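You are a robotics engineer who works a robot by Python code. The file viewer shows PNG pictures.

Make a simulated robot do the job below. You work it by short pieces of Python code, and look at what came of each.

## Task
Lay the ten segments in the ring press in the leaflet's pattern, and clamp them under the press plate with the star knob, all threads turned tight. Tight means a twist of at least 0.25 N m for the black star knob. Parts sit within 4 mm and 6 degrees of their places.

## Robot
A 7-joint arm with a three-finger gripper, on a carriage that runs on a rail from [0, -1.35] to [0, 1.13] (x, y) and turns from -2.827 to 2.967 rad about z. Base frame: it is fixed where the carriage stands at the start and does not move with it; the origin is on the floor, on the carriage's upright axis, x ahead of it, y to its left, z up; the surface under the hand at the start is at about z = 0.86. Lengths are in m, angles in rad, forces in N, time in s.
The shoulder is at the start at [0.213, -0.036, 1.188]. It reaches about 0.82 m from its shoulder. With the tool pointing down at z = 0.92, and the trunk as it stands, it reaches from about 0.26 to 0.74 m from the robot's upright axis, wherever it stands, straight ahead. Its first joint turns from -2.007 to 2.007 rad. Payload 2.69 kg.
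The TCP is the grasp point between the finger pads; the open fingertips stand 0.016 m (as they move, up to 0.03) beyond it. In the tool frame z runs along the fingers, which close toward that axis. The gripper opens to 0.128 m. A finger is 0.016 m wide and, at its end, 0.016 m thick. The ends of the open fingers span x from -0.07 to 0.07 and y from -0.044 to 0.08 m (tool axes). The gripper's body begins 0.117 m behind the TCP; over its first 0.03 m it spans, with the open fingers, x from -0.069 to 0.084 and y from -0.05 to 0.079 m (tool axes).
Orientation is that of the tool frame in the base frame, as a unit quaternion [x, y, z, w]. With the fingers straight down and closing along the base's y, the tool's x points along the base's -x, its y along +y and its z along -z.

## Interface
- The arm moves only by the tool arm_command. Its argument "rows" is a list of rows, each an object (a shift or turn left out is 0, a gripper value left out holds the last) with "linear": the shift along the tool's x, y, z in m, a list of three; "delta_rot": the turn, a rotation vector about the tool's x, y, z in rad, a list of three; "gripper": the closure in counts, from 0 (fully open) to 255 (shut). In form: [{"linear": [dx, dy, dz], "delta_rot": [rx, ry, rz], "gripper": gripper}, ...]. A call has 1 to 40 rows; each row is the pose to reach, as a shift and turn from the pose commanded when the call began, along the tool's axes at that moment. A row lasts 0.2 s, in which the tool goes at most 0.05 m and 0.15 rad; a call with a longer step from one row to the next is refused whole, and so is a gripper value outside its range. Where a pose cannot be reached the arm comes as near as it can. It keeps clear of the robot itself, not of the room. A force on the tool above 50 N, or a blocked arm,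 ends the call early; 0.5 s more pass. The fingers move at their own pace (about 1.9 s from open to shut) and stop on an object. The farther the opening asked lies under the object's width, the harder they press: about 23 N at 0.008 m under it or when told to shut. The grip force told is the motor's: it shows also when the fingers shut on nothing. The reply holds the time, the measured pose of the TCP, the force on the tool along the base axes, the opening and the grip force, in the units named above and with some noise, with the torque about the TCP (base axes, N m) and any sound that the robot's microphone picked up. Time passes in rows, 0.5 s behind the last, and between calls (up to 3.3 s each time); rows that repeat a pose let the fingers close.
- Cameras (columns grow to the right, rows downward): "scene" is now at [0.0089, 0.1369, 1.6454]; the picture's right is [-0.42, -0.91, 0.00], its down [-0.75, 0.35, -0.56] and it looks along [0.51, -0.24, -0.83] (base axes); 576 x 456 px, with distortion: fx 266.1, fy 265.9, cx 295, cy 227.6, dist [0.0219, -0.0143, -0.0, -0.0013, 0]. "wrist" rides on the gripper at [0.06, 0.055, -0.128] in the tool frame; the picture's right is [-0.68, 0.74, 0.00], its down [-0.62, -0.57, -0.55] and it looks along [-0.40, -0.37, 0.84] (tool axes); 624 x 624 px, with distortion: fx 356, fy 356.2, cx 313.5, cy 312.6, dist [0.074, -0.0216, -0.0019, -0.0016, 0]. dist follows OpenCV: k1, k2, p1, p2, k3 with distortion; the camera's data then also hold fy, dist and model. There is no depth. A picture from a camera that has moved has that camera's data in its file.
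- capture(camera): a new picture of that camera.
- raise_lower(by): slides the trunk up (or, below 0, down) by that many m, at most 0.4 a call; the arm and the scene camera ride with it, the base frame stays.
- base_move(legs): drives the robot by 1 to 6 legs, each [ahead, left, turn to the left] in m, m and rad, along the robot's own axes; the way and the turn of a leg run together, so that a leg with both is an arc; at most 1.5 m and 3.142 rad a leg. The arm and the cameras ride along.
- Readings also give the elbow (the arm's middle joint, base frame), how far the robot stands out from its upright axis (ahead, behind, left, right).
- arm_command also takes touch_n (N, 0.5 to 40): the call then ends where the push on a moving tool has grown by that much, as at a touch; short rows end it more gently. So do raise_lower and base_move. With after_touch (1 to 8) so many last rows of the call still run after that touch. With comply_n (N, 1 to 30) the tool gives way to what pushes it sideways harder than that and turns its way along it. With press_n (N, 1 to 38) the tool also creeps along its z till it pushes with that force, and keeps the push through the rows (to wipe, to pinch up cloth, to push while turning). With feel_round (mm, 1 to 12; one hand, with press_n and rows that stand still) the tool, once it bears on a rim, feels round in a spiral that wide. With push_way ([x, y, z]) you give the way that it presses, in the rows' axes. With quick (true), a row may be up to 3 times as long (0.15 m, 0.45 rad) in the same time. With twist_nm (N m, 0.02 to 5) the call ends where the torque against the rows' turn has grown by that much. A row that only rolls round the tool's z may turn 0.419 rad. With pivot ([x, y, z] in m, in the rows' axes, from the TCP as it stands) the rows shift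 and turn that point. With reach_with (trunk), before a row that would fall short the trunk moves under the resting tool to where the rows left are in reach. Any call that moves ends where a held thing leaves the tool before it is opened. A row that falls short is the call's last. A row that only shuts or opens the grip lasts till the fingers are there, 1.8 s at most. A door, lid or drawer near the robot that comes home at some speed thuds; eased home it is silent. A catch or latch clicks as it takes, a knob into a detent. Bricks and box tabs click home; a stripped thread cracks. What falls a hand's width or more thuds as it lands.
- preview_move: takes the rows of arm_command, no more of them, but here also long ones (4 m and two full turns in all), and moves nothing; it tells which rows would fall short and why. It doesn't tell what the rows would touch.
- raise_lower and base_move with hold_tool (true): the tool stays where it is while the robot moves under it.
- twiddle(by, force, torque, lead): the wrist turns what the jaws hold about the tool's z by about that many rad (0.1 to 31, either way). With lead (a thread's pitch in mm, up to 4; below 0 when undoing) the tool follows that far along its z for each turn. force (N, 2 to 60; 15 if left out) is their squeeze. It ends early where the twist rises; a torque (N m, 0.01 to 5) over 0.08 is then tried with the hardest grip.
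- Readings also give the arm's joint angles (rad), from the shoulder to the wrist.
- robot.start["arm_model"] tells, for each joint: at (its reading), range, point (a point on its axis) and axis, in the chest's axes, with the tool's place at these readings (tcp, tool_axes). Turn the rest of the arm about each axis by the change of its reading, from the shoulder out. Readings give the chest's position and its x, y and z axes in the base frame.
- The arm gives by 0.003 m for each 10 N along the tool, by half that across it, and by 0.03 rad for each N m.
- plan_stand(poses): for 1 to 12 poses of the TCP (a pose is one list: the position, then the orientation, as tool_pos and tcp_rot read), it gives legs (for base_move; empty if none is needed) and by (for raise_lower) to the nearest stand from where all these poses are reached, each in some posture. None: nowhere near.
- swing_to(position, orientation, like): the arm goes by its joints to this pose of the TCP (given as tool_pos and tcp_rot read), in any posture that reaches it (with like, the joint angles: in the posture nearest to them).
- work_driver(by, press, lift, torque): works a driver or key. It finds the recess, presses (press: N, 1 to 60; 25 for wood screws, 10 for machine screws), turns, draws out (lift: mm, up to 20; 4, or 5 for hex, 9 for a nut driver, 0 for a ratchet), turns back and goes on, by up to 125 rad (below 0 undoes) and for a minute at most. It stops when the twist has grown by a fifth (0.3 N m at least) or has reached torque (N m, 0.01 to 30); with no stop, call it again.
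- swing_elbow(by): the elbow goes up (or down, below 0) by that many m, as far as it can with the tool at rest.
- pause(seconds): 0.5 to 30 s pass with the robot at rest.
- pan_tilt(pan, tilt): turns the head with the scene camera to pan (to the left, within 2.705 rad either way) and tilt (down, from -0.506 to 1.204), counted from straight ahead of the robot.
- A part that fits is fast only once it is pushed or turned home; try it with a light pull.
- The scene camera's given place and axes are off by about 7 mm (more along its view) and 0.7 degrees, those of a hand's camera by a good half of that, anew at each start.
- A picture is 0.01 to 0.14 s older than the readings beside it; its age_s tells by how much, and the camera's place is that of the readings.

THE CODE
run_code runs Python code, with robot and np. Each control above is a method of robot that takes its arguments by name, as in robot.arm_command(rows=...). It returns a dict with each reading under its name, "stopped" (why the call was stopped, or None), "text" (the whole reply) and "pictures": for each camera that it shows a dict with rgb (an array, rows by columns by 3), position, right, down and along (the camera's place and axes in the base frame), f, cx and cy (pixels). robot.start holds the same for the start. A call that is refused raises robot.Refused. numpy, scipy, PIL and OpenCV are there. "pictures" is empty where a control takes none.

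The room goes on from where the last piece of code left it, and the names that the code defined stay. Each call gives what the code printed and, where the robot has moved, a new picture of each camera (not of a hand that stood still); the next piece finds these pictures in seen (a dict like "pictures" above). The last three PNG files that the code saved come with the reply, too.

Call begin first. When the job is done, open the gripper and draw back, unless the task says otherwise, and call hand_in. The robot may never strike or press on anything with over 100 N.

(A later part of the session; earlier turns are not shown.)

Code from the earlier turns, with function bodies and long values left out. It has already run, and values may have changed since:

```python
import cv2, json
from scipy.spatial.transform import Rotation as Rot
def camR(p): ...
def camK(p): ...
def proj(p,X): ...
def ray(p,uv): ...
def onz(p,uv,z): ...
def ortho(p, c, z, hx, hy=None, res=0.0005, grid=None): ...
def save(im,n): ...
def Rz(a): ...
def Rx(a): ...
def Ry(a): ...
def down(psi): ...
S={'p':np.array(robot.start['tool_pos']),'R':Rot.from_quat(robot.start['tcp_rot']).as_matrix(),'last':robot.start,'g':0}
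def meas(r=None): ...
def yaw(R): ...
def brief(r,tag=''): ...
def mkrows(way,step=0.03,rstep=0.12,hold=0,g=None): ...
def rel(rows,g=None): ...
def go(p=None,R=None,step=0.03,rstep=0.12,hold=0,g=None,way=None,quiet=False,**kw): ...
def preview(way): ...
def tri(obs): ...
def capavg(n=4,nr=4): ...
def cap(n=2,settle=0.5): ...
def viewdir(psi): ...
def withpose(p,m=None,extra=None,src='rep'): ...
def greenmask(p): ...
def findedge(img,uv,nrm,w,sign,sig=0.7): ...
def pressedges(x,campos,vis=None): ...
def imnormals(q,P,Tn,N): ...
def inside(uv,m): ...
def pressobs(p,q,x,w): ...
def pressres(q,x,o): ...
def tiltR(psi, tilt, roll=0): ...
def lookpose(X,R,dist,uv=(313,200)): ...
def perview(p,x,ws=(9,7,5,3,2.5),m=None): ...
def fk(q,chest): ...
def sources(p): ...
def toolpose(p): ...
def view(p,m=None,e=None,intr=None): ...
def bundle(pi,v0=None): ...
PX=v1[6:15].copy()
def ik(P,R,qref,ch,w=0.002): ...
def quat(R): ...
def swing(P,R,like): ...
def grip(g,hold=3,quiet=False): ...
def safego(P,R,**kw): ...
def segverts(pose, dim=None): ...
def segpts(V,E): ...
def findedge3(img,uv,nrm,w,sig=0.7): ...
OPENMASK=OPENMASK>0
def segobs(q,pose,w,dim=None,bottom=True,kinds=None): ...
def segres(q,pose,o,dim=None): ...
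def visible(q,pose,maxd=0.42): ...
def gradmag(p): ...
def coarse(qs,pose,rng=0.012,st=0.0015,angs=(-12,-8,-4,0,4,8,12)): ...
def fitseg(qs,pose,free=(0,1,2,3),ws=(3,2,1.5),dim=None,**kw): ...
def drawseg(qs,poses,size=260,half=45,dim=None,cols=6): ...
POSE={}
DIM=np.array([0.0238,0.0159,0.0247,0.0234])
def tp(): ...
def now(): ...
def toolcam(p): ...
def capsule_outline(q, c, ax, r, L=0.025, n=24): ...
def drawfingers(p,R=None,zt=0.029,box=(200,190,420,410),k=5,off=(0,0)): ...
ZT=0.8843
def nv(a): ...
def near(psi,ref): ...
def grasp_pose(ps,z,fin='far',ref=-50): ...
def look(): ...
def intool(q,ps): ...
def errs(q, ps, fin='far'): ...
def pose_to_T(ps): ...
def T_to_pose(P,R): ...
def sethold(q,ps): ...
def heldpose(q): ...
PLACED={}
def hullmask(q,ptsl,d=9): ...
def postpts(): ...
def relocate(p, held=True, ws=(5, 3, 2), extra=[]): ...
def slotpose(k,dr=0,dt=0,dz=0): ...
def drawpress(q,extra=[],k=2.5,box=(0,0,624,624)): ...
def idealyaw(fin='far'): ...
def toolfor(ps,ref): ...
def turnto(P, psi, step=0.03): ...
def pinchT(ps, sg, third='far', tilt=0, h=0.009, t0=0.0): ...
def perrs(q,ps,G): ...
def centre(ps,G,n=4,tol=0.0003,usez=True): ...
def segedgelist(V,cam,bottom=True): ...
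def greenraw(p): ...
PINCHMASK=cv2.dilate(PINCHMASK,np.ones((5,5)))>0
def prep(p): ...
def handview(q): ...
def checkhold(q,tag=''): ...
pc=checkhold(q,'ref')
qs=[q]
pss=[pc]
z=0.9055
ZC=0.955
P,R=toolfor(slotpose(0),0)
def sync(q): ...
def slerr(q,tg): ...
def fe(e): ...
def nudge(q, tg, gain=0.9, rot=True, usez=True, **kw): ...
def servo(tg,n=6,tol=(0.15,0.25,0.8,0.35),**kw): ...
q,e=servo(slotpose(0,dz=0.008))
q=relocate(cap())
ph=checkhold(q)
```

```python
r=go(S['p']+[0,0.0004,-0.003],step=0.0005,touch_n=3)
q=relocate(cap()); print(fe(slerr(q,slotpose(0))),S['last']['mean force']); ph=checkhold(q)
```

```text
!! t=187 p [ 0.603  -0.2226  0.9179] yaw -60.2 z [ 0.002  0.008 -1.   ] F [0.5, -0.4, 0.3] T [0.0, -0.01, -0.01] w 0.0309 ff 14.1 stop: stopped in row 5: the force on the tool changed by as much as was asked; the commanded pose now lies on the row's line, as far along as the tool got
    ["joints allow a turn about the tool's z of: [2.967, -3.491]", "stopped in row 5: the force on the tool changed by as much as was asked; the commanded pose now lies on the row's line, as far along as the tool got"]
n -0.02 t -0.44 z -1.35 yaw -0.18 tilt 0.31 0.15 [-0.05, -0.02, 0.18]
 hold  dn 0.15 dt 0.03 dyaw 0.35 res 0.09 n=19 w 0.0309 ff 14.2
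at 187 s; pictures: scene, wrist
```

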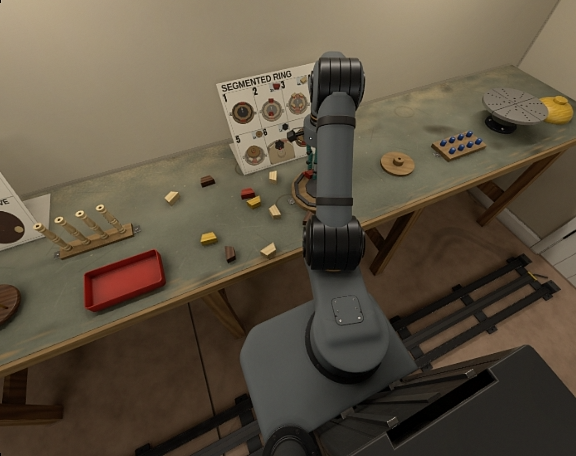

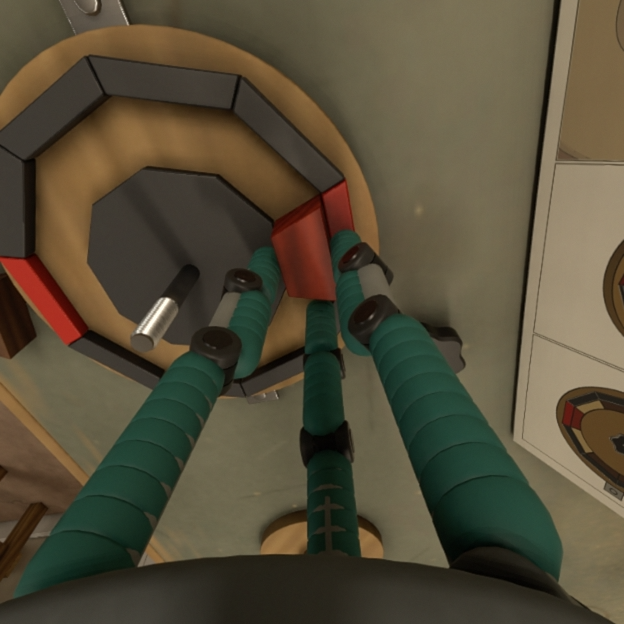

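```python
ZF=0.8793
def slotpose(k,dr=0,dt=0,dz=0):
    a=PX[2]+k*np.pi/5; P=np.array([PX[0],PX[1],ZF+DIM[3]+dz])+(0.5*(PX[4]+PX[5])+dr)*nv(a)+dt*nv(a+np.pi/2); return np.r_[P,a]
def seat(q,k,free=(0,1,3)):
    others=[segverts(v) for kk,v in PLACED.items() if kk!=k]
    ps0=PLACED.get(k,slotpose(k)); ps,ob,s=fitseg([q],ps0,free=free,ws=(3,2,1.5),kinds=('sil','in')); tg=slotpose(k); d=ps-tg
    print(' seat',k,'n %.2f t %.2f z %.2f yaw %.2f res %.2f n=%d'%(np.dot(d[:3],nv(tg[3]))*1e3,np.dot(d[:3],nv(tg[3]+np.pi/2))*1e3,d[2]*1e3,np.degrees(d[3]),np.median(abs(s.fun)),len(s.fun))); return ps
sync(q)
grip(176,hold=2)
go(S['p']+[0,0,0.04],step=0.005,touch_n=5)
PLACED[0]=slotpose(0)
q1=relocate(cap(),held=False); p1=seat(q1,0); sync(q1)
turnto([0.59,-0.2,1.0],-140)
q2=relocate(cap(),held=False); p2=seat(q2,0); sync(q2)
ps,ob,s=fitseg([q1,q2],p2,kinds=('sil','in')); print((ps-slotpose(0))*1e3)
PLACED[0]=ps
save(drawseg([q1,q2],[p1,p2],size=700,half=70),'o1.png')
```

```text
grip 176 t=188 p [ 0.603  -0.2226  0.9179] yaw -60.2 z [ 0.002  0.008 -1.   ] F [0.3, 0.8, -0.3] T [0.02, 0.02, 0.03] w 0.04 ff 0.2 stop: None
    ['mean force: [0.2, -0.03, -0.3]', "joints allow a turn about the tool's z of: [2.967, -3.491]"]
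 t=190 p [ 0.6016 -0.2221  0.9581] yaw -60.2 z [ 0.002  0.008 -1.   ] F [0.4, -0.2, 0.3] T [0.01, -0.02, -0.07] w 0.04 ff 0.1 stop: None
    ["joints allow a turn about the tool's z of: [2.967, -3.316]"]
 seat 0 n 0.11 t -0.38 z 0.00 yaw 0.11 res 0.09 n=19
 t=194 p [ 0.591  -0.2003  0.9997] yaw -140.2 z [ 0.002  0.001 -1.   ] F [0.0, 0.6, -0.1] T [0.0, 0.0, 0.0] w 0.04 ff 0.0 stop: None
    ["joints allow a turn about the tool's z of: [1.571, -4.712]"]
   q [0.075, 0.394, 0.602, 1.4, -0.377, 1.34, 1.6]
 seat 0 n 0.13 t -0.54 z 0.00 yaw 0.20 res 0.10 n=24
[-0.025  -0.5791 -0.6051  2.9713]
at 194 s; pictures: scene, wrist, o1.png
```

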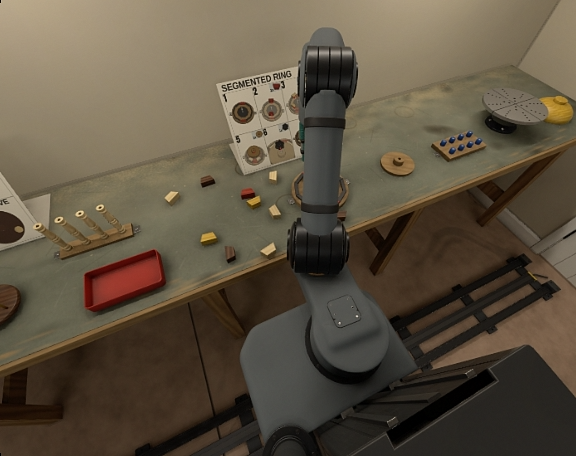

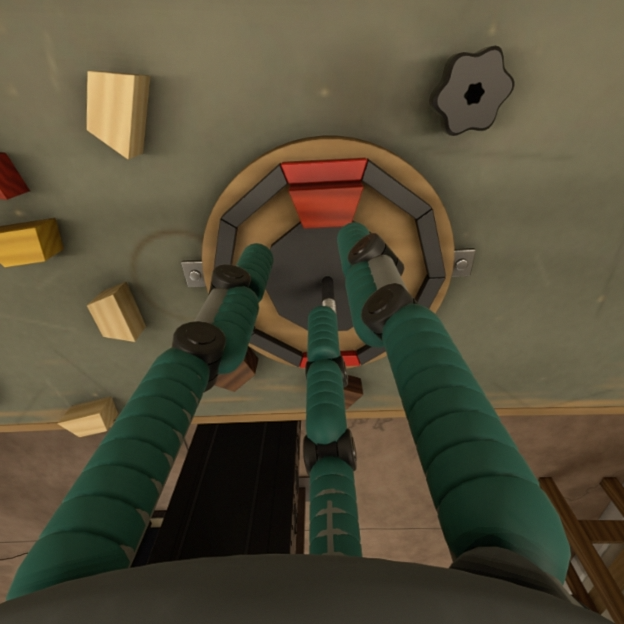

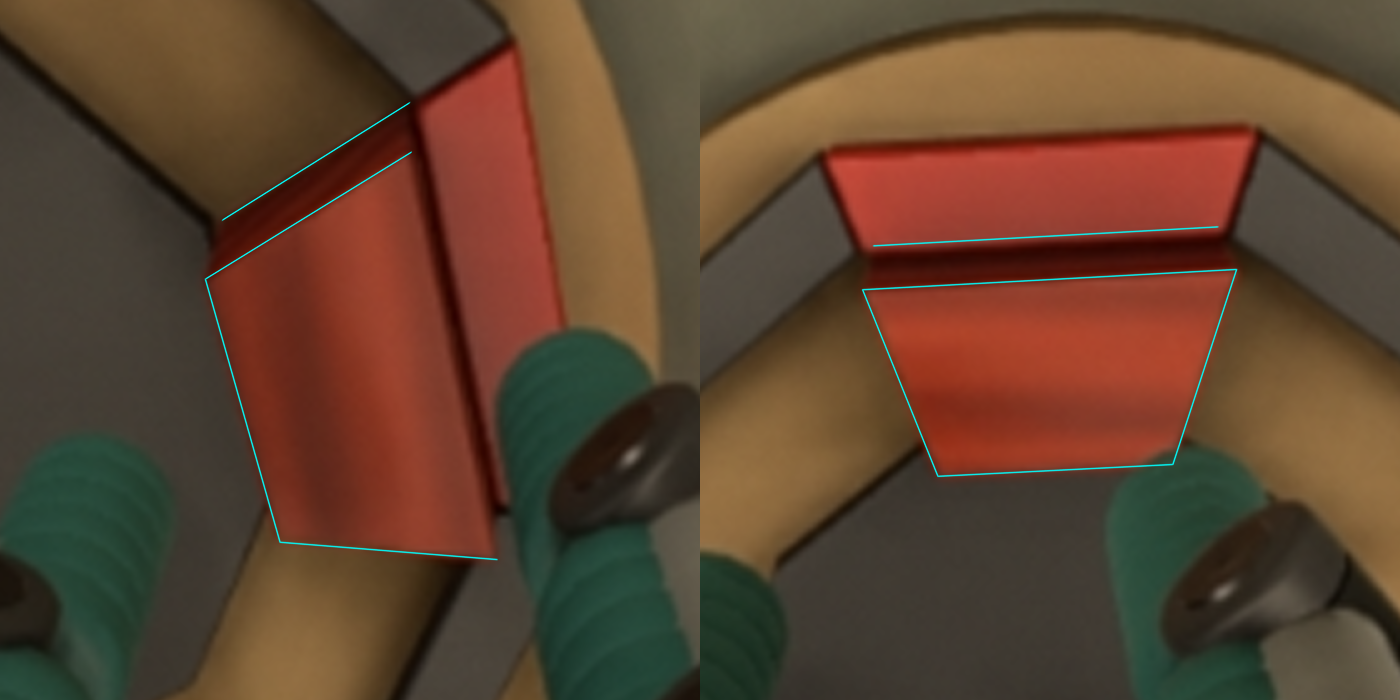

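```python
def pick(name,G,ref,zup=0.97):
    ps=POSE[name].copy(); ps[2]=ZT
    P,R,psi=pinchT(ps,**G); psi=near(psi,ref); print('pick',name,P,'psi %.1f'%psi)
    if S['p'][2]<zup-0.001: go([*S['p'][:2],zup],quiet=True)
    turnto([P[0],P[1],max(zup,S['p'][2])],psi)
    if S['g']!=169: grip(169,hold=1,quiet=True)
    safego([P[0],P[1],0.955],R,quiet=True)
    q=look(); sync(q); ps=coarse([q],ps,rng=0.0045,angs=(-3,0,3)); ps,ob,s=fitseg([q],ps,free=(0,1,3),ws=(4,3,2)); print(' far look',ps[:2],'%.1f'%np.degrees(ps[3]),'res %.2f n=%d'%(np.median(abs(s.fun)),len(s.fun)))
    if np.median(abs(s.fun))>0.5 or len(s.fun)<12: raise RuntimeError('poor fit')
    P,R,_=pinchT(ps,**G); safego(P+[0,0,0.023],R,quiet=True,step=0.015)
    q=look(); sync(q); ps,ob,s=fitseg([q],ps,free=(0,1,3),ws=(4,3,2)); e=perrs(q,ps,G); print(' near look',ps[:2],'res %.2f n=%d'%(np.median(abs(s.fun)),len(s.fun)),np.round(e,4))
    P,R,_=pinchT(ps,**G); r=go(way=[(P+[0,0,0.021],R),(P,R)],step=0.004,touch_n=4,quiet=True)
    if r['stopped']: raise RuntimeError('touched')
    q,ps,e=centre(ps,G,n=3,tol=0.0004); qa,pa=q,ps; POSE[name]=ps
    grip(186,hold=1,quiet=True); r=grip(207,hold=4)
    q=look(); sync(q); ps,ob,s=fitseg([handview(q)],ps,free=(0,1,3),ws=(3,2,1.5),kinds=('sil','in')); print(' gripped',ps[:2],'%.1f'%np.degrees(ps[3]),'res %.2f n=%d'%(np.median(abs(s.fun)),len(s.fun)),np.round(perrs(q,ps,G),4)); sethold(q,ps)
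    if not(0.029<r['grip_width']<0.033 and r['finger_force']>8): raise RuntimeError('odd grip')
    go(S['p']+[0,0,0.006],step=0.003,quiet=True); q=look(); sync(q); pc=checkhold(q,'up')
    save(drawseg([qa,q],[pa,pc],size=500,half=75),'o1.png')
def route(a,b,clear=0.062):
    c=PX[:2]; a=np.asarray(a[:2]); b=np.asarray(b[:2]); d=b-a; t=np.clip(np.dot(c-a,d)/np.dot(d,d),0,1)
    if np.linalg.norm(a+t*d-c)>=clear-0.003: return []
    a0=np.arctan2(*(a-c)[::-1]); a1=np.arctan2(*(b-c)[::-1]); da=(a1-a0+np.pi)%(2*np.pi)-np.pi
    n=int(np.ceil(abs(da)/0.5)); out=[c+0.085*nv(a0+da*i/n)[:2] for i in range(n+1)]
    if np.linalg.norm(a-c)>0.16:
        skip=np.arccos(0.085/np.linalg.norm(a-c))*0.8
        out=[o for i,o in enumerate(out) if abs(da*i/n)>=skip or i==n]
    return out
def carry(k,psi):
    P,R=toolfor(slotpose(k),0); psi=near(yaw(R),psi); print('carry to',k,P,'psi %.1f'%psi)
    r=go([*S['p'][:2],0.94],step=0.02,quiet=True)
    if r['stopped']: raise RuntimeError('stopped')
    pts=route(S['p'],P)+[P[:2]]; a0=near(yaw(S['R']),S['psi']); L=np.cumsum([np.linalg.norm(b-a) for a,b in zip([S['p'][:2]]+pts[:-1],pts)])
    r=go([*S['p'][:2],ZC],step=0.02,quiet=True)
    for p,l in zip(pts,L): turnto([*p,ZC],a0+(psi-a0)*l/L[-1],step=0.025)
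    q=relocate(cap()); sync(q); ph=checkhold(q,'carried'); print(' ',fe(slerr(q,slotpose(k))))
    return q
def release(k,up=0.042):
    grip(176,hold=2,quiet=True)
    r=go(S['p']+[0,0,up],step=0.005,touch_n=5,quiet=True)
    if r['stopped']: raise RuntimeError('touched')
    PLACED[k]=slotpose(k); q=relocate(cap(),held=False); sync(q); PLACED[k]=seat(q,k); return q
def insert(k,dt=0,dr=0,high=None):
    if high: q,e=servo(slotpose(k,dr,dt,high),n=5,tol=(0.3,0.3,1.0,0.4))
    else: q,e=servo(slotpose(k,dr,dt,0.013),n=1,tol=(0.5,0.5,1.5,0.5))
    q,e=servo(slotpose(k,dr,dt,0.0092),n=6,tol=(0.25,0.3,0.9,0.4),touch_n=3 if high else None) if high else servo(slotpose(k,dr,dt,0.0092),n=6,tol=(0.25,0.3,0.9,0.4))
    r=go(S['p']-[0,0,e[2]*1e-3+0.0092+0.003],step=0.001,touch_n=3,quiet=True)
    q=relocate(cap()); sync(q); e=slerr(q,slotpose(k)); print(' down',fe(e),S['last']['mean force']); ph=checkhold(q)
    save(drawpress(q,[(ph,(0,255,255)),(slotpose(k),(255,255,0))],k=4,box=(200,140,420,360)),'o2.png')
    return q,e
S['psi']=-140
pick('R2',dict(sg=1),-60,zup=1.0)
```

```text
pick R2 [0.6238 0.0161 0.8989] psi -69.2
 t=197 p [0.6222 0.0144 0.9999] yaw -69.1 z [ 0.004  0.002 -1.   ] F [0.6, 0.3, 1.0] T [0.02, -0.01, -0.02] w 0.04 ff 0.1 stop: None
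    ["joints allow a turn about the tool's z of: [2.269, -4.014]"]
   q [-0.094, 0.093, 0.555, 1.487, -0.36, 1.293, 0.845]
 far look [0.6261 0.0269] 170.5 res 0.13 n=23
 near look [0.6269 0.0275] res 0.08 n=27 [ 0.     -0.0001  0.4644  0.0221]
 centre [0.6266 0.0274] 170.8 res 0.08 n=27 err n -0.05 t 1.24 yaw -0.40 z 0.96
 centre [0.6265 0.0276] 170.6 res 0.07 n=27 err n -0.56 t -0.62 yaw -0.18 z -0.23
 centre [0.6264 0.0275] 170.5 res 0.09 n=27 err n 0.75 t 0.21 yaw -0.14 z -0.33
 centre [0.6264 0.0273] 170.5 res 0.05 n=27 err n -0.33 t 0.51 yaw -0.15 z -0.36
grip 207 t=208 p [0.624  0.0147 0.8988] yaw -69.6 z [-0.002 -0.006 -1.   ] F [1.1, -0.1, 0.5] T [0.01, 0.01, 0.01] w 0.0313 ff 13.8 stop: None
    ['mean force: [-0.01, 0.0, -0.05]', "joints allow a turn about the tool's z of: [2.269, -4.014]"]
 gripped [0.6272 0.026 ] 171.0 res 0.11 n=19 [ 0.0003 -0.0008 -0.687  -0.0002]
 hold up dn 0.02 dt 0.01 dyaw -0.06 res 0.13 n=19 w 0.0313 ff 13.7
at 210 s; pictures: scene, wrist, o1.png
```

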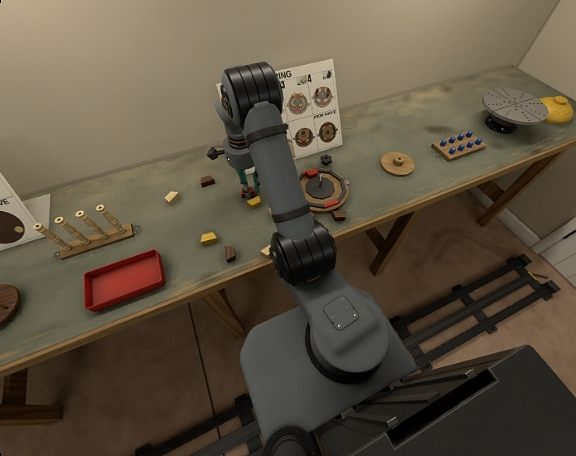

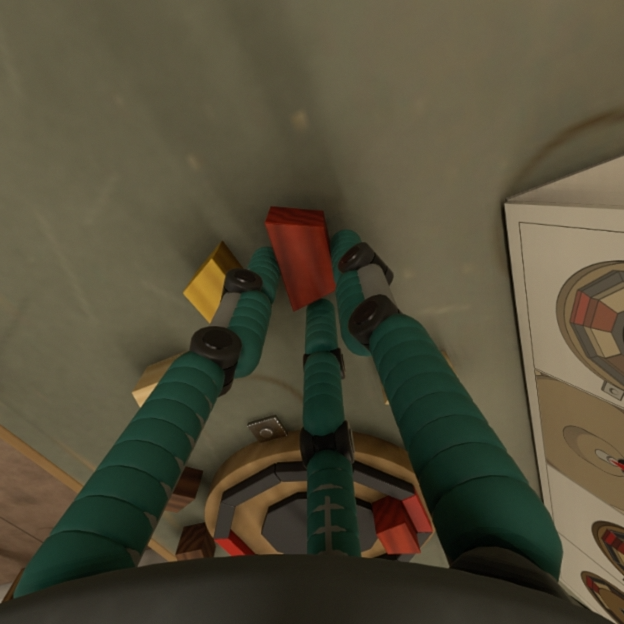

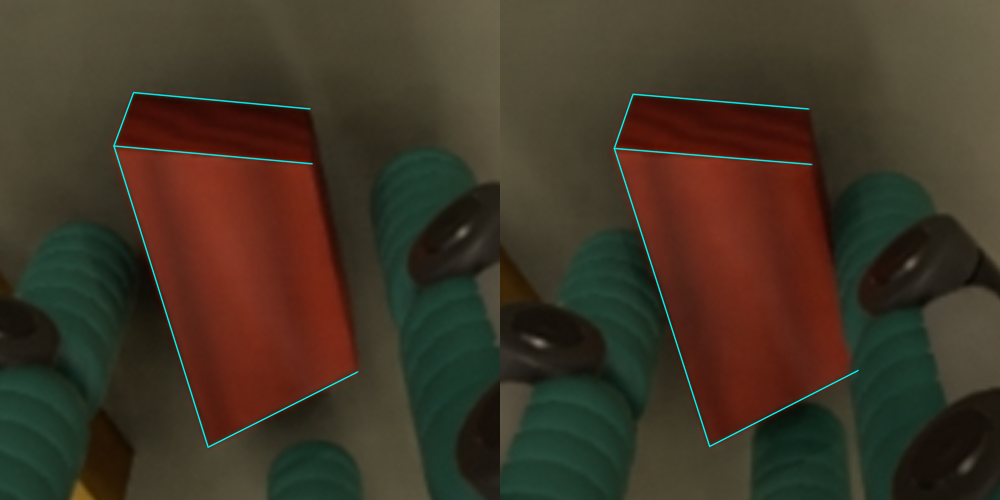

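```python
def servo(tg,n=6,tol=(0.15,0.25,0.8,0.35),**kw):
    kw={k:v for k,v in kw.items() if v is not None}
    for i in range(n+1):
        q=relocate(cap()); e=slerr(q,tg); print('  servo',fe(e),'res %.2f n=%d'%(q['pres'],q['po'][2].sum()),(q['e']*1e3).round(1))
        if (np.abs(e[:4])<tol).all() or i==n: break
        r=nudge(q,tg,step=0.006,gain=0.9 if max(abs(e[:3]))>2 else 0.65,**kw)
        if r['stopped']: raise RuntimeError('touched')
    sync(q); return q,e
carry(5,-60)
q,e=insert(5)
```

```text
carry to 5 [ 0.4774 -0.221   0.9172] psi -60.6
 t=214 p [ 0.4758 -0.1594  0.9553] yaw -63.0 z [-0.002  0.001 -1.   ] F [0.2, 0.2, 0.6] T [-0.02, 0.01, 0.04] w 0.0313 ff 13.5 stop: None
    ["joints allow a turn about the tool's z of: [2.793, -3.665]"]
   q [0.19, 0.269, 0.297, 2.161, -0.208, 0.801, 0.431]
 t=215 p [ 0.457  -0.1903  0.9541] yaw -62.3 z [-0.001  0.003 -1.   ] F [0.2, -0.3, 0.7] T [-0.02, 0.04, 0.0] w 0.0313 ff 14.0 stop: None
    ["joints allow a turn about the tool's z of: [2.967, -3.665]"]
   q [0.264, 0.284, 0.293, 2.173, -0.202, 0.791, 0.33]
 t=216 p [ 0.4574 -0.2242  0.9543] yaw -60.9 z [-0.001 -0.002 -1.   ] F [0.5, 0.2, 0.0] T [-0.01, -0.02, 0.02] w 0.0313 ff 13.6 stop: None
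    ["joints allow a turn about the tool's z of: [2.967, -3.491]"]
   q [0.326, 0.284, 0.332, 2.108, -0.216, 0.815, 0.243]
 t=216 p [ 0.4789 -0.2231  0.9546] yaw -60.5 z [ 0.001  0.006 -1.   ] F [0.5, 0.2, -0.4] T [-0.03, 0.0, -0.01] w 0.0313 ff 13.4 stop: None
    ["joints allow a turn about the tool's z of: [2.967, -3.491]"]
   q [0.316, 0.262, 0.377, 2.026, -0.218, 0.862, 0.246]
 hold carried dn 0.11 dt -0.06 dyaw 0.13 res 0.10 n=19 w 0.0313 ff 13.5
  n -1.05 t 0.39 z 37.00 yaw 0.04 tilt -0.75 0.21
  servo n -1.24 t 0.41 z 23.95 yaw 0.04 tilt -0.73 0.20 res 0.36 n=202 [-0.5  0.3  0.2 -0.2 -0.1 -0.5]
  servo n 0.31 t -0.84 z 0.82 yaw 0.08 tilt -0.19 -0.00 res 0.42 n=181 [-0.3  0.2  0.3  0.   0.1 -0.5]
  servo n 0.33 t -0.80 z 4.64 yaw 0.08 tilt -0.19 -0.00 res 0.41 n=181 [-0.3  0.2  0.3 -0.   0.  -0.5]
  servo n -0.15 t 0.57 z 0.10 yaw 0.04 tilt 0.31 0.11 res 0.41 n=176 [-0.5  0.6  0.4 -0.3 -0.  -0.1]
  servo n -0.07 t -0.34 z -0.08 yaw 0.10 tilt -0.09 0.34 res 0.43 n=178 [ 0.2  0.5 -0.3  0.   0.2 -0.5]
  servo n 0.13 t -0.45 z -0.11 yaw 0.05 tilt -0.31 -0.15 res 0.41 n=175 [ 0.1 -0.4  0.3 -0.2  0.  -0.8]
  servo n 0.18 t -0.31 z -0.14 yaw 0.06 tilt 0.14 -0.38 res 0.39 n=174 [ 0.1 -0.3  0.2 -0.2 -0.  -0.7]
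  servo n -0.31 t 0.08 z -0.40 yaw 0.04 tilt 0.34 0.09 res 0.42 n=175 [ 0.5  0.1  0.6 -0.3 -0.  -0.5]
  servo n -0.38 t -0.03 z -0.54 yaw 0.06 tilt -0.07 0.39 res 0.43 n=178 [-0.2  0.3  0.1 -0.1  0.2 -0.5]
!! t=229 p [ 0.4767 -0.2228  0.9172] yaw -60.5 z [ 0.006 -0.006 -1.   ] F [0.0, -0.6, -0.4] T [0.0, 0.05, -0.01] w 0.0313 ff 13.4 stop: stopped in row 12: the force on the tool changed by as much as was asked; the commanded pose now lies on the row's line, as far along as the tool got
    ["joints allow a turn about the tool's z of: [2.967, -3.491]", "stopped in row 12: the force on the tool changed by as much as was asked; the commanded pose now lies on the row's line, as far along as the tool got"]
 down n 0.09 t 0.63 z -0.44 yaw 0.06 tilt -0.10 0.34 [0.05, 0.05, 0.32]
 hold  dn 0.11 dt -0.05 dyaw -0.26 res 0.25 n=19 w 0.0313 ff 13.4
at 230 s; pictures: scene, wrist, o2.png
```

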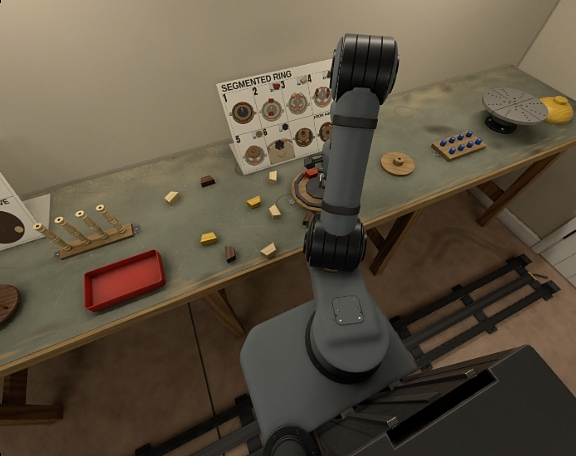

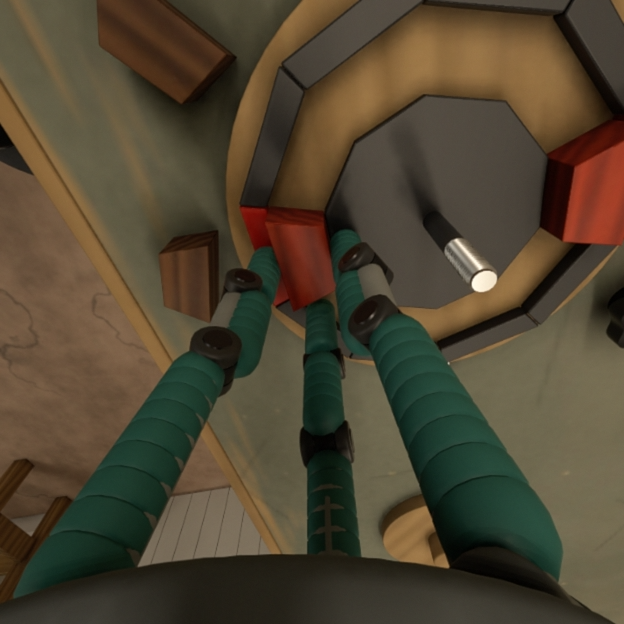

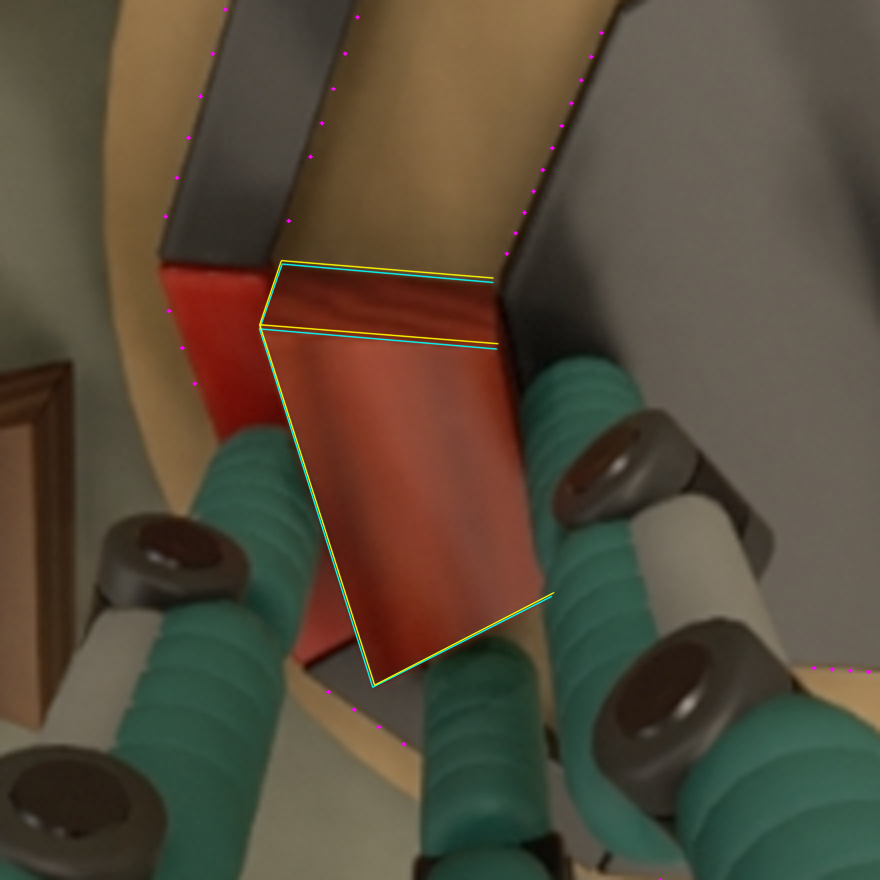

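```python
def trim(k,dt=0,n=3,tol=0.25):
    for i in range(n+1):
        q=relocate(cap()); sync(q); e=slerr(q,slotpose(k,0,dt)); print('  trim',fe(e),S['last']['mean force'])
        if abs(e[1])<tol or i==n: break
        t=nv(slotpose(k)[3]+np.pi/2); d=-np.clip(e[1],-2.5,2.5)*1e-3*t*0.9; p0=S['p'].copy()
        r=go(way=[(p0+[0,0,0.002],S['R']),(p0+d+[0,0,0.002],S['R']),(p0+d+[0,0,-0.002],S['R'])],step=0.0007,touch_n=3,quiet=True)
    return q,e
_brief=brief
def brief(r,tag=''):
    p,R=meas(r); st=r['stopped']
    print(tag,'t=%.0f'%r['t'],'p',p,'yaw %.1f'%yaw(R),'z',R[:2,2].round(3),'F',r['wrist_force'],'T',r['torque'],'w',r['grip_width'],'ff',r['finger_force'],('STOP: '+st[:75]) if st else '')
    ex=[l for l in r['text'].split('\n') if not any(l.startswith(k) for k in ('t:','tool_pos','tcp_rot','wrist_force','torque:','grip_width','finger_force','joint angles','elbow','trunk travel','robot x','stands out','chest ','head pan','joints allow','mean force','stopped in row'))]
    if ex: print('   ',ex)
q,e=trim(5)
if abs(e[2])<1: q=release(5); save(drawpress(q,[(PLACED[5],(0,255,255)),(PLACED[0],(0,255,255))],k=2),'o1.png')
```

```text
trim n 0.04 t 0.64 z -0.39 yaw 0.05 tilt -0.11 0.35 [-0.19, 0.29, -0.36]
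!! t=233 p [ 0.4776 -0.2204  0.918 ] yaw -60.5 z [ 0.006 -0.006] F [0.1, 0.0, 0.9] T [0.01, 0.01, 0.01] w 0.0313 ff 13.3 STOP: stopped in row 10: the force on the tool changed by as much as was asked; t
  trim n -0.34 t -0.35 z -0.40 yaw -0.01 tilt -0.09 0.33 [-0.26, 0.07, 0.61]
!! t=236 p [ 0.4774 -0.2208  0.918 ] yaw -60.5 z [ 0.006 -0.006] F [0.3, -0.1, -1.1] T [0.02, 0.0, 0.02] w 0.0313 ff 13.7 STOP: stopped in row 9: the force on the tool changed by as much as was asked; th
  trim n -0.20 t 0.11 z -0.34 yaw 0.02 tilt -0.11 0.31 [0.42, -0.16, 0.4]
 seat 5 n -0.26 t 0.03 z 0.00 yaw -0.76 res 0.18 n=18
at 240 s; pictures: scene, wrist, o1.png
```

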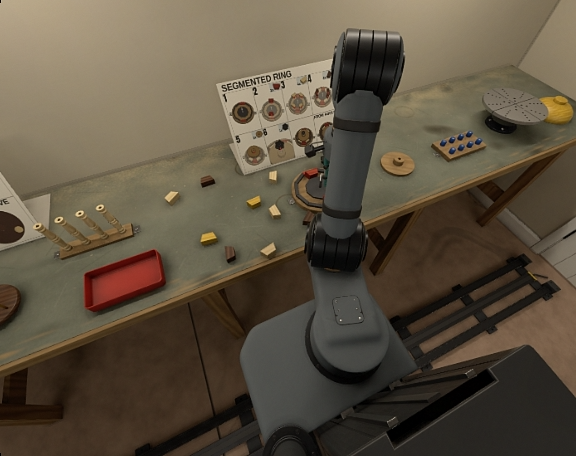

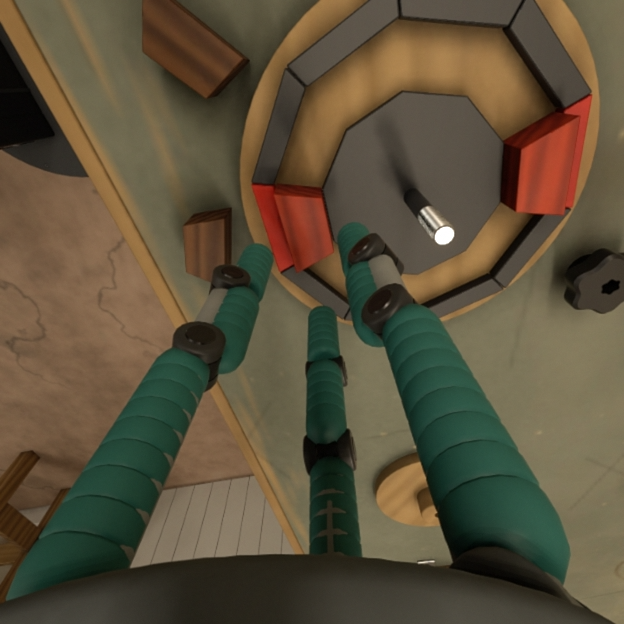

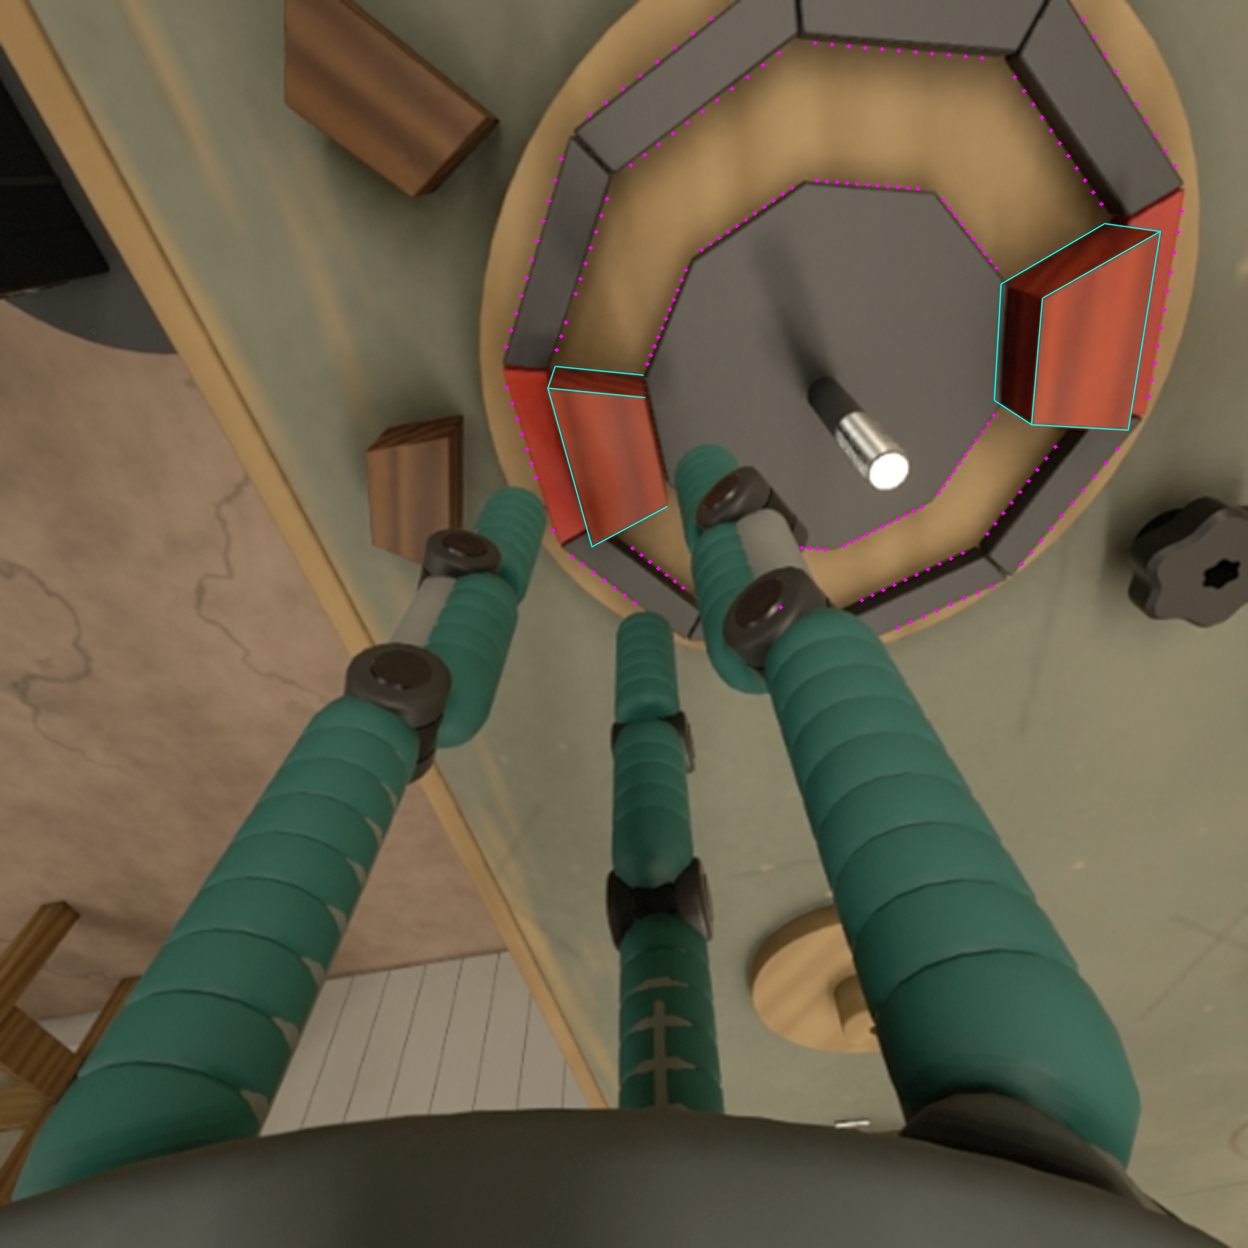

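```python
def gaps(a,b):
    # a is the lower slot, b the next one anticlockwise: gaps at the outer and inner ends, mm
    A=segverts(a); B=segverts(b); n=nv(a[3]+np.pi/10+np.pi/2)
    return np.round([np.dot(B[0]-A[1],n)*1e3,np.dot(B[3]-A[2],n)*1e3],2)
def nbgaps(k,ps):
    out={}
    if (k-1)%10 in PLACED: out['lo']=gaps(PLACED[(k-1)%10],ps)
    if (k+1)%10 in PLACED: out['hi']=gaps(ps,PLACED[(k+1)%10])
    return out
PLACED[0][2]=ZF+DIM[3]
print(nbgaps(9,slotpose(9)),nbgaps(1,slotpose(1)),nbgaps(4,slotpose(4)),nbgaps(6,slotpose(6)))
go([*S['p'][:2],1.0],quiet=True)
pick('M1',dict(sg=-1),-170,zup=1.0)
```

```text
{'hi': array([0.47, 0.15])} {'lo': array([1.46, 1.29])} {'hi': array([0.66, 0.77])} {'lo': array([1.12, 0.53])}
pick M1 [ 0.6492 -0.0768  0.8989] psi -173.5
 t=245 p [ 0.6489 -0.0759  0.998 ] yaw -173.2 z [-0.01  -0.001] F [0.1, 0.2, -0.1] T [-0.02, 0.01, 0.01] w 0.0398 ff 0.0 
   q [-0.133, 0.349, 0.714, 1.19, -0.431, 1.477, 2.381]
 far look [ 0.6609 -0.0822] -113.5 res 0.06 n=23
 near look [ 0.6605 -0.0827] res 0.07 n=22 [-0.0008  0.0003 -0.0487  0.0241]
 centre [ 0.6607 -0.0817] -113.7 res 0.14 n=19 err n 0.38 t -0.16 yaw 0.06 z -0.27
grip 207 t=253 p [ 0.65   -0.0772  0.8992] yaw -173.7 z [ 0.    -0.006] F [-0.3, 0.0, -0.2] T [0.02, -0.01, 0.03] w 0.0311 ff 13.8 
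 gripped [ 0.66   -0.0821] -113.3 res 0.18 n=19 [-0.0002  0.0004 -0.4215 -0.0002]
 hold up dn -0.00 dt 0.00 dyaw 0.07 res 0.17 n=19 w 0.0311 ff 14.2
at 255 s; pictures: scene, wrist, o1.png
```

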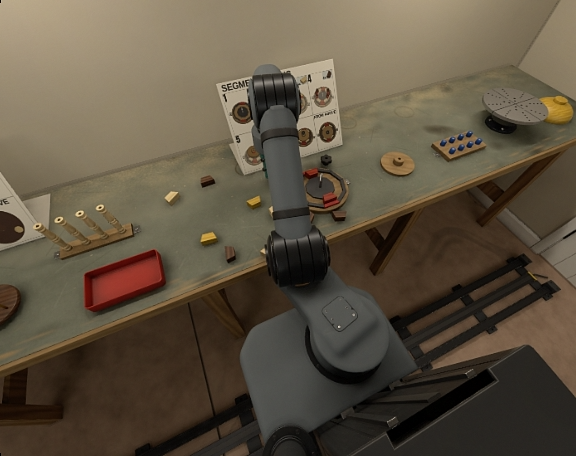

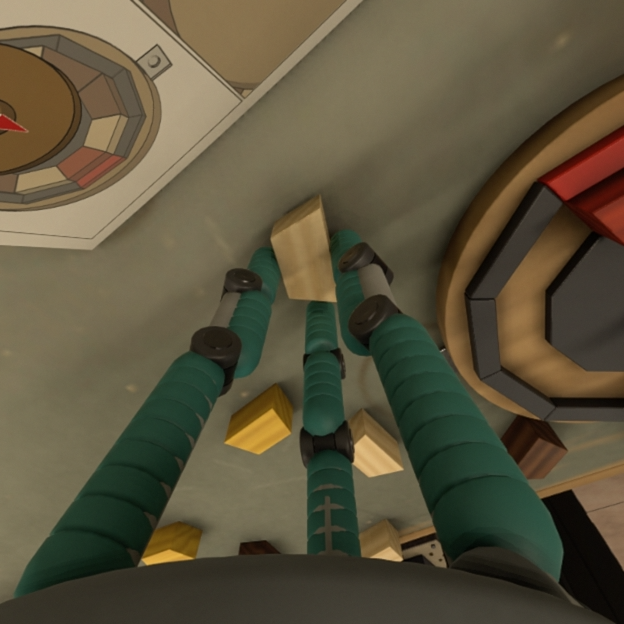

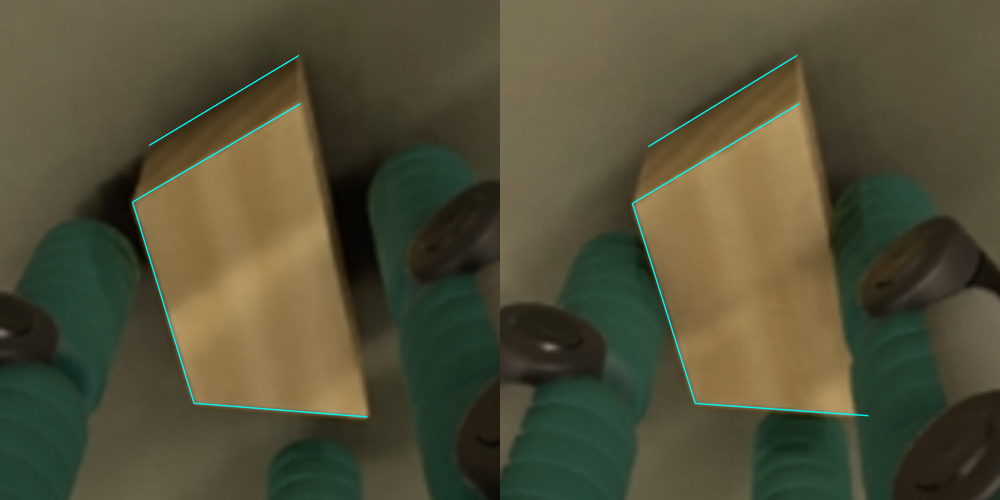

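```python
def nudge(q,tg,gain=0.9,rot=True,usez=True,hop=0.002,**kw):
    e=slerr(q,tg); n=nv(tg[3]); t=nv(tg[3]+np.pi/2); h=heldpose(q); b=h[:3]-[0,0,DIM[3]]
    rv=-np.radians(np.array([0,0,e[3]])*(abs(e[3])>0.2)+e[4]*n*(abs(e[4])>0.55)+e[5]*t*(abs(e[5])>0.55))*gain*rot; Q=Rot.from_rotvec(rv).as_matrix()
    sync(q); d=-(e[0]*n+e[1]*t)*1e-3*gain-np.array([0,0,e[2]*1e-3*usez*(abs(e[2])>0.5)])
    P=b+Q@(S['p']-b)+d; R=Q@S['R']; top=np.array([P[0],P[1],max(P[2]+hop,S['p'][2])])
    return go(way=[(top,R),(P,R)],hold=1,quiet=True,**kw)
def insert2(k,sg,dt=0.0,dr=0.0):
    q,e=servo(slotpose(k,dr,dt+sg*0.0018,0.028),n=3,tol=(0.5,0.5,1.5,0.5))
    r=go(S['p']-[0,0,e[2]*1e-3+0.028-0.0095],step=0.002,touch_n=3,quiet=True)
    if r['stopped']: raise RuntimeError('touched on the way down')
    q,e=servo(slotpose(k,dr,dt,0.0095),n=6,tol=(0.25,0.35,0.9,0.4),touch_n=3)
    print(' gaps',nbgaps(k,heldpose(q)))
    r=go(S['p']-[0,0,e[2]*1e-3+0.0095+0.003],step=0.001,touch_n=3,quiet=True)
    q=relocate(cap()); sync(q); e=slerr(q,slotpose(k)); print(' down',fe(e),S['last']['mean force'],nbgaps(k,heldpose(q))); ph=checkhold(q)
    save(drawpress(q,[(ph,(0,255,255))]+[(v,(255,255,0)) for v in PLACED.values()],k=3,box=(150,80,460,380)),'o2.png')
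    return q,e
carry(9,-96)
q,e=insert2(9,-1,dt=-0.0005)
```

```text
carry to 9 [ 0.5839 -0.2557  0.917 ] psi -96.3
 t=258 p [ 0.624  -0.2074  0.9546] yaw -128.5 z [-0.004  0.005] F [0.0, 0.0, -0.2] T [-0.03, -0.01, 0.03] w 0.0311 ff 13.5 
   q [0.124, 0.309, 0.785, 1.25, -0.365, 1.312, 1.44]
 t=259 p [ 0.6193 -0.2403  0.9534] yaw -116.1 z [0.002 0.001] F [-0.7, -1.3, 0.2] T [0.03, 0.01, -0.01] w 0.0311 ff 14.1 
   q [0.204, 0.276, 0.803, 1.215, -0.37, 1.325, 1.175]
 t=259 p [ 0.5976 -0.2731  0.9538] yaw -103.8 z [-0.003  0.008] F [-0.8, -0.2, -0.1] T [0.03, -0.03, 0.02] w 0.0311 ff 13.7 
   q [0.278, 0.258, 0.789, 1.239, -0.367, 1.319, 0.904]
 t=260 p [ 0.5839 -0.2558  0.9549] yaw -96.5 z [-0.004  0.004] F [-0.2, 0.1, -0.5] T [0.02, 0.0, 0.02] w 0.0311 ff 13.7 
   q [0.251, 0.278, 0.709, 1.4, -0.335, 1.22, 0.819]
 hold carried dn 0.01 dt -0.12 dyaw 0.55 res 0.10 n=18 w 0.0311 ff 14.2
  n -0.19 t 0.81 z 37.60 yaw -0.15 tilt -0.16 0.56
  servo n -0.23 t 3.07 z 9.53 yaw 0.39 tilt -0.12 0.56 res 0.15 n=157 [-0.   0.5 -0.  -0.2 -0.  -0.2]
  servo n -0.24 t 0.08 z -0.41 yaw -0.13 tilt -0.06 0.12 res 0.18 n=163 [-0.2  0.2  0.9 -0.2 -0.   0.2]
  servo n 0.14 t -1.58 z 0.59 yaw -0.10 tilt 0.00 0.12 res 0.26 n=155 [-0.1  0.3  0.2 -0.2 -0.4  1.2]
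  servo n -0.01 t -0.63 z 0.42 yaw -0.12 tilt -0.02 0.10 res 0.25 n=157 [ 0.1 -0.2  0.4 -0.2 -0.3  0.3]
  servo n -0.10 t -0.50 z 0.38 yaw -0.10 tilt -0.03 0.10 res 0.28 n=159 [ 0.2 -0.1  0.5 -0.1 -0.4  0.2]
  servo n -0.17 t -0.17 z -0.18 yaw -0.09 tilt -0.04 0.09 res 0.27 n=159 [ 0.5  1.1 -0.2 -0.1 -0.4  0.8]
 gaps {'hi': array([1.08, 0.72])}
!! t=272 p [ 0.5826 -0.2558  0.9172] yaw -96.5 z [ 0.003 -0.   ] F [-0.4, 0.7, -0.3] T [-0.04, 0.01, 0.0] w 0.0311 ff 13.5 STOP: stopped in row 13: the force on the tool changed by as much as was asked; t
 down n -0.32 t -0.38 z -0.11 yaw -0.10 tilt -0.03 0.07 [0.24, 0.17, 0.08] {'hi': array([0.77, 0.41])}
 hold  dn -0.10 dt -0.08 dyaw -0.13 res 0.08 n=19 w 0.0311 ff 13.2
at 273 s; pictures: scene, wrist, o2.png
```

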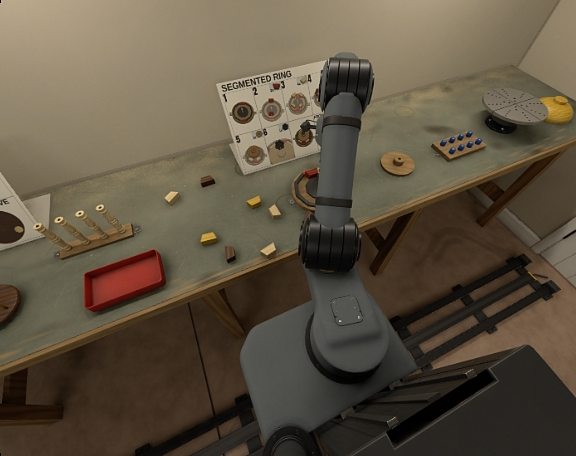

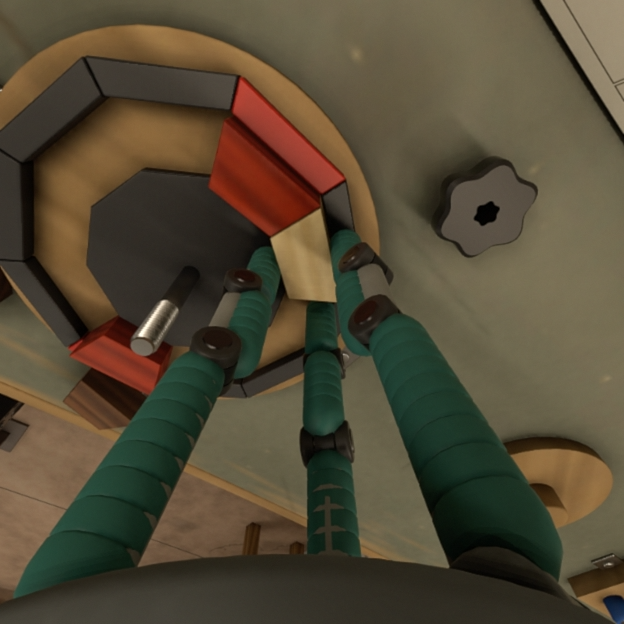

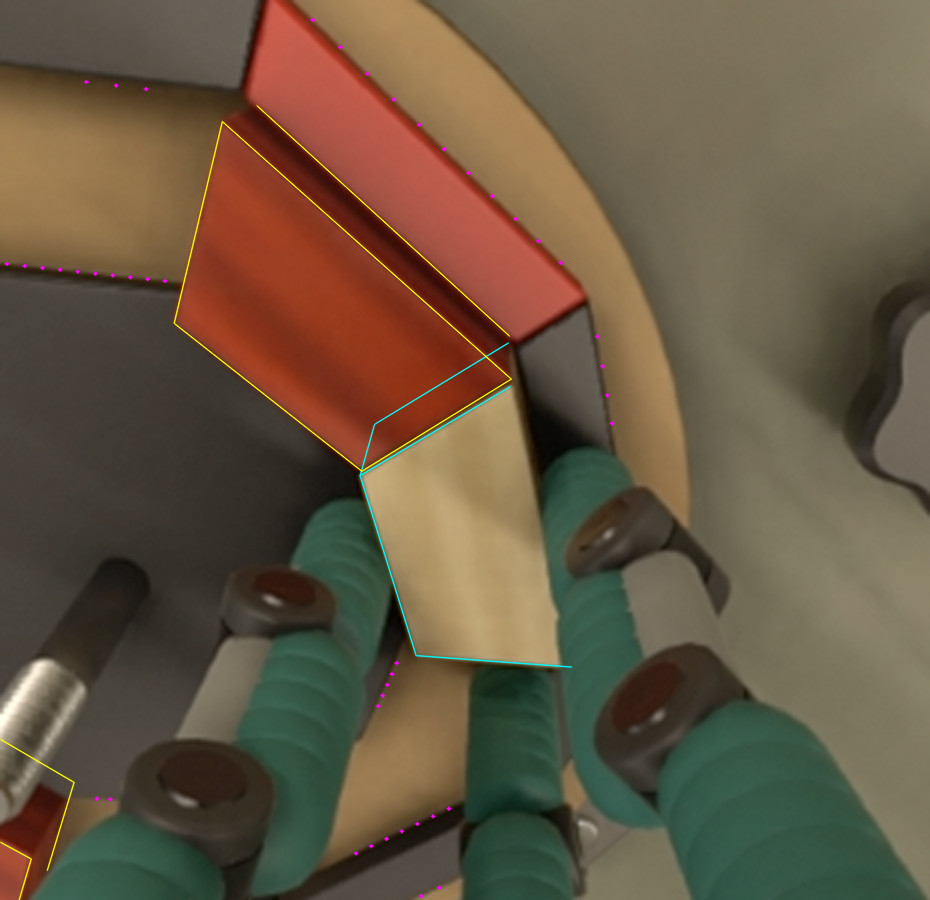

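```python
q=release(9); print(nbgaps(9,PLACED[9]))
save(drawpress(q,[(v,(0,255,255)) for v in PLACED.values()],k=1.6),'o2.png')
pick('M2',dict(sg=1),30,zup=1.0)
```

```text
seat 9 n -0.41 t -0.28 z 0.00 yaw -0.01 res 0.07 n=19
{'hi': array([0.61, 0.29])}
pick M2 [ 0.5218 -0.0255  0.8989] psi 33.2
 t=282 p [ 0.5216 -0.0262  1.0005] yaw 33.1 z [ 0.003 -0.003] F [-0.3, -0.3, 1.0] T [-0.03, 0.0, -0.01] w 0.0401 ff 0.1 
   q [0.192, -0.208, 0.243, 2.005, -0.283, 1.044, -0.843]
 far look [ 0.5106 -0.027 ] -87.1 res 0.09 n=23
 near look [ 0.5101 -0.0262] res 0.08 n=26 [ 0.0005 -0.0008 -0.0614  0.0228]
 centre [ 0.5101 -0.0261] -87.1 res 0.11 n=26 err n -0.38 t 1.15 yaw 0.02 z 0.13
 centre [ 0.5106 -0.0263] -87.2 res 0.13 n=25 err n -0.85 t 0.30 yaw 0.11 z 0.30
 centre [ 0.51   -0.0261] -87.1 res 0.07 n=27 err n 0.40 t -0.48 yaw 0.03 z 0.19
grip 207 t=292 p [ 0.5208 -0.0265  0.8997] yaw 33.0 z [-0.001  0.004] F [0.6, 0.1, 0.4] T [0.01, 0.02, -0.02] w 0.0311 ff 13.7 
 gripped [ 0.5104 -0.0262] -87.3 res 0.20 n=19 [ 0.0003 -0.0008  0.2022  0.0002]
 hold up dn 0.02 dt 0.13 dyaw -0.02 res 0.13 n=19 w 0.0311 ff 13.8
at 294 s; pictures: scene, wrist, o2.png, o1.png
```

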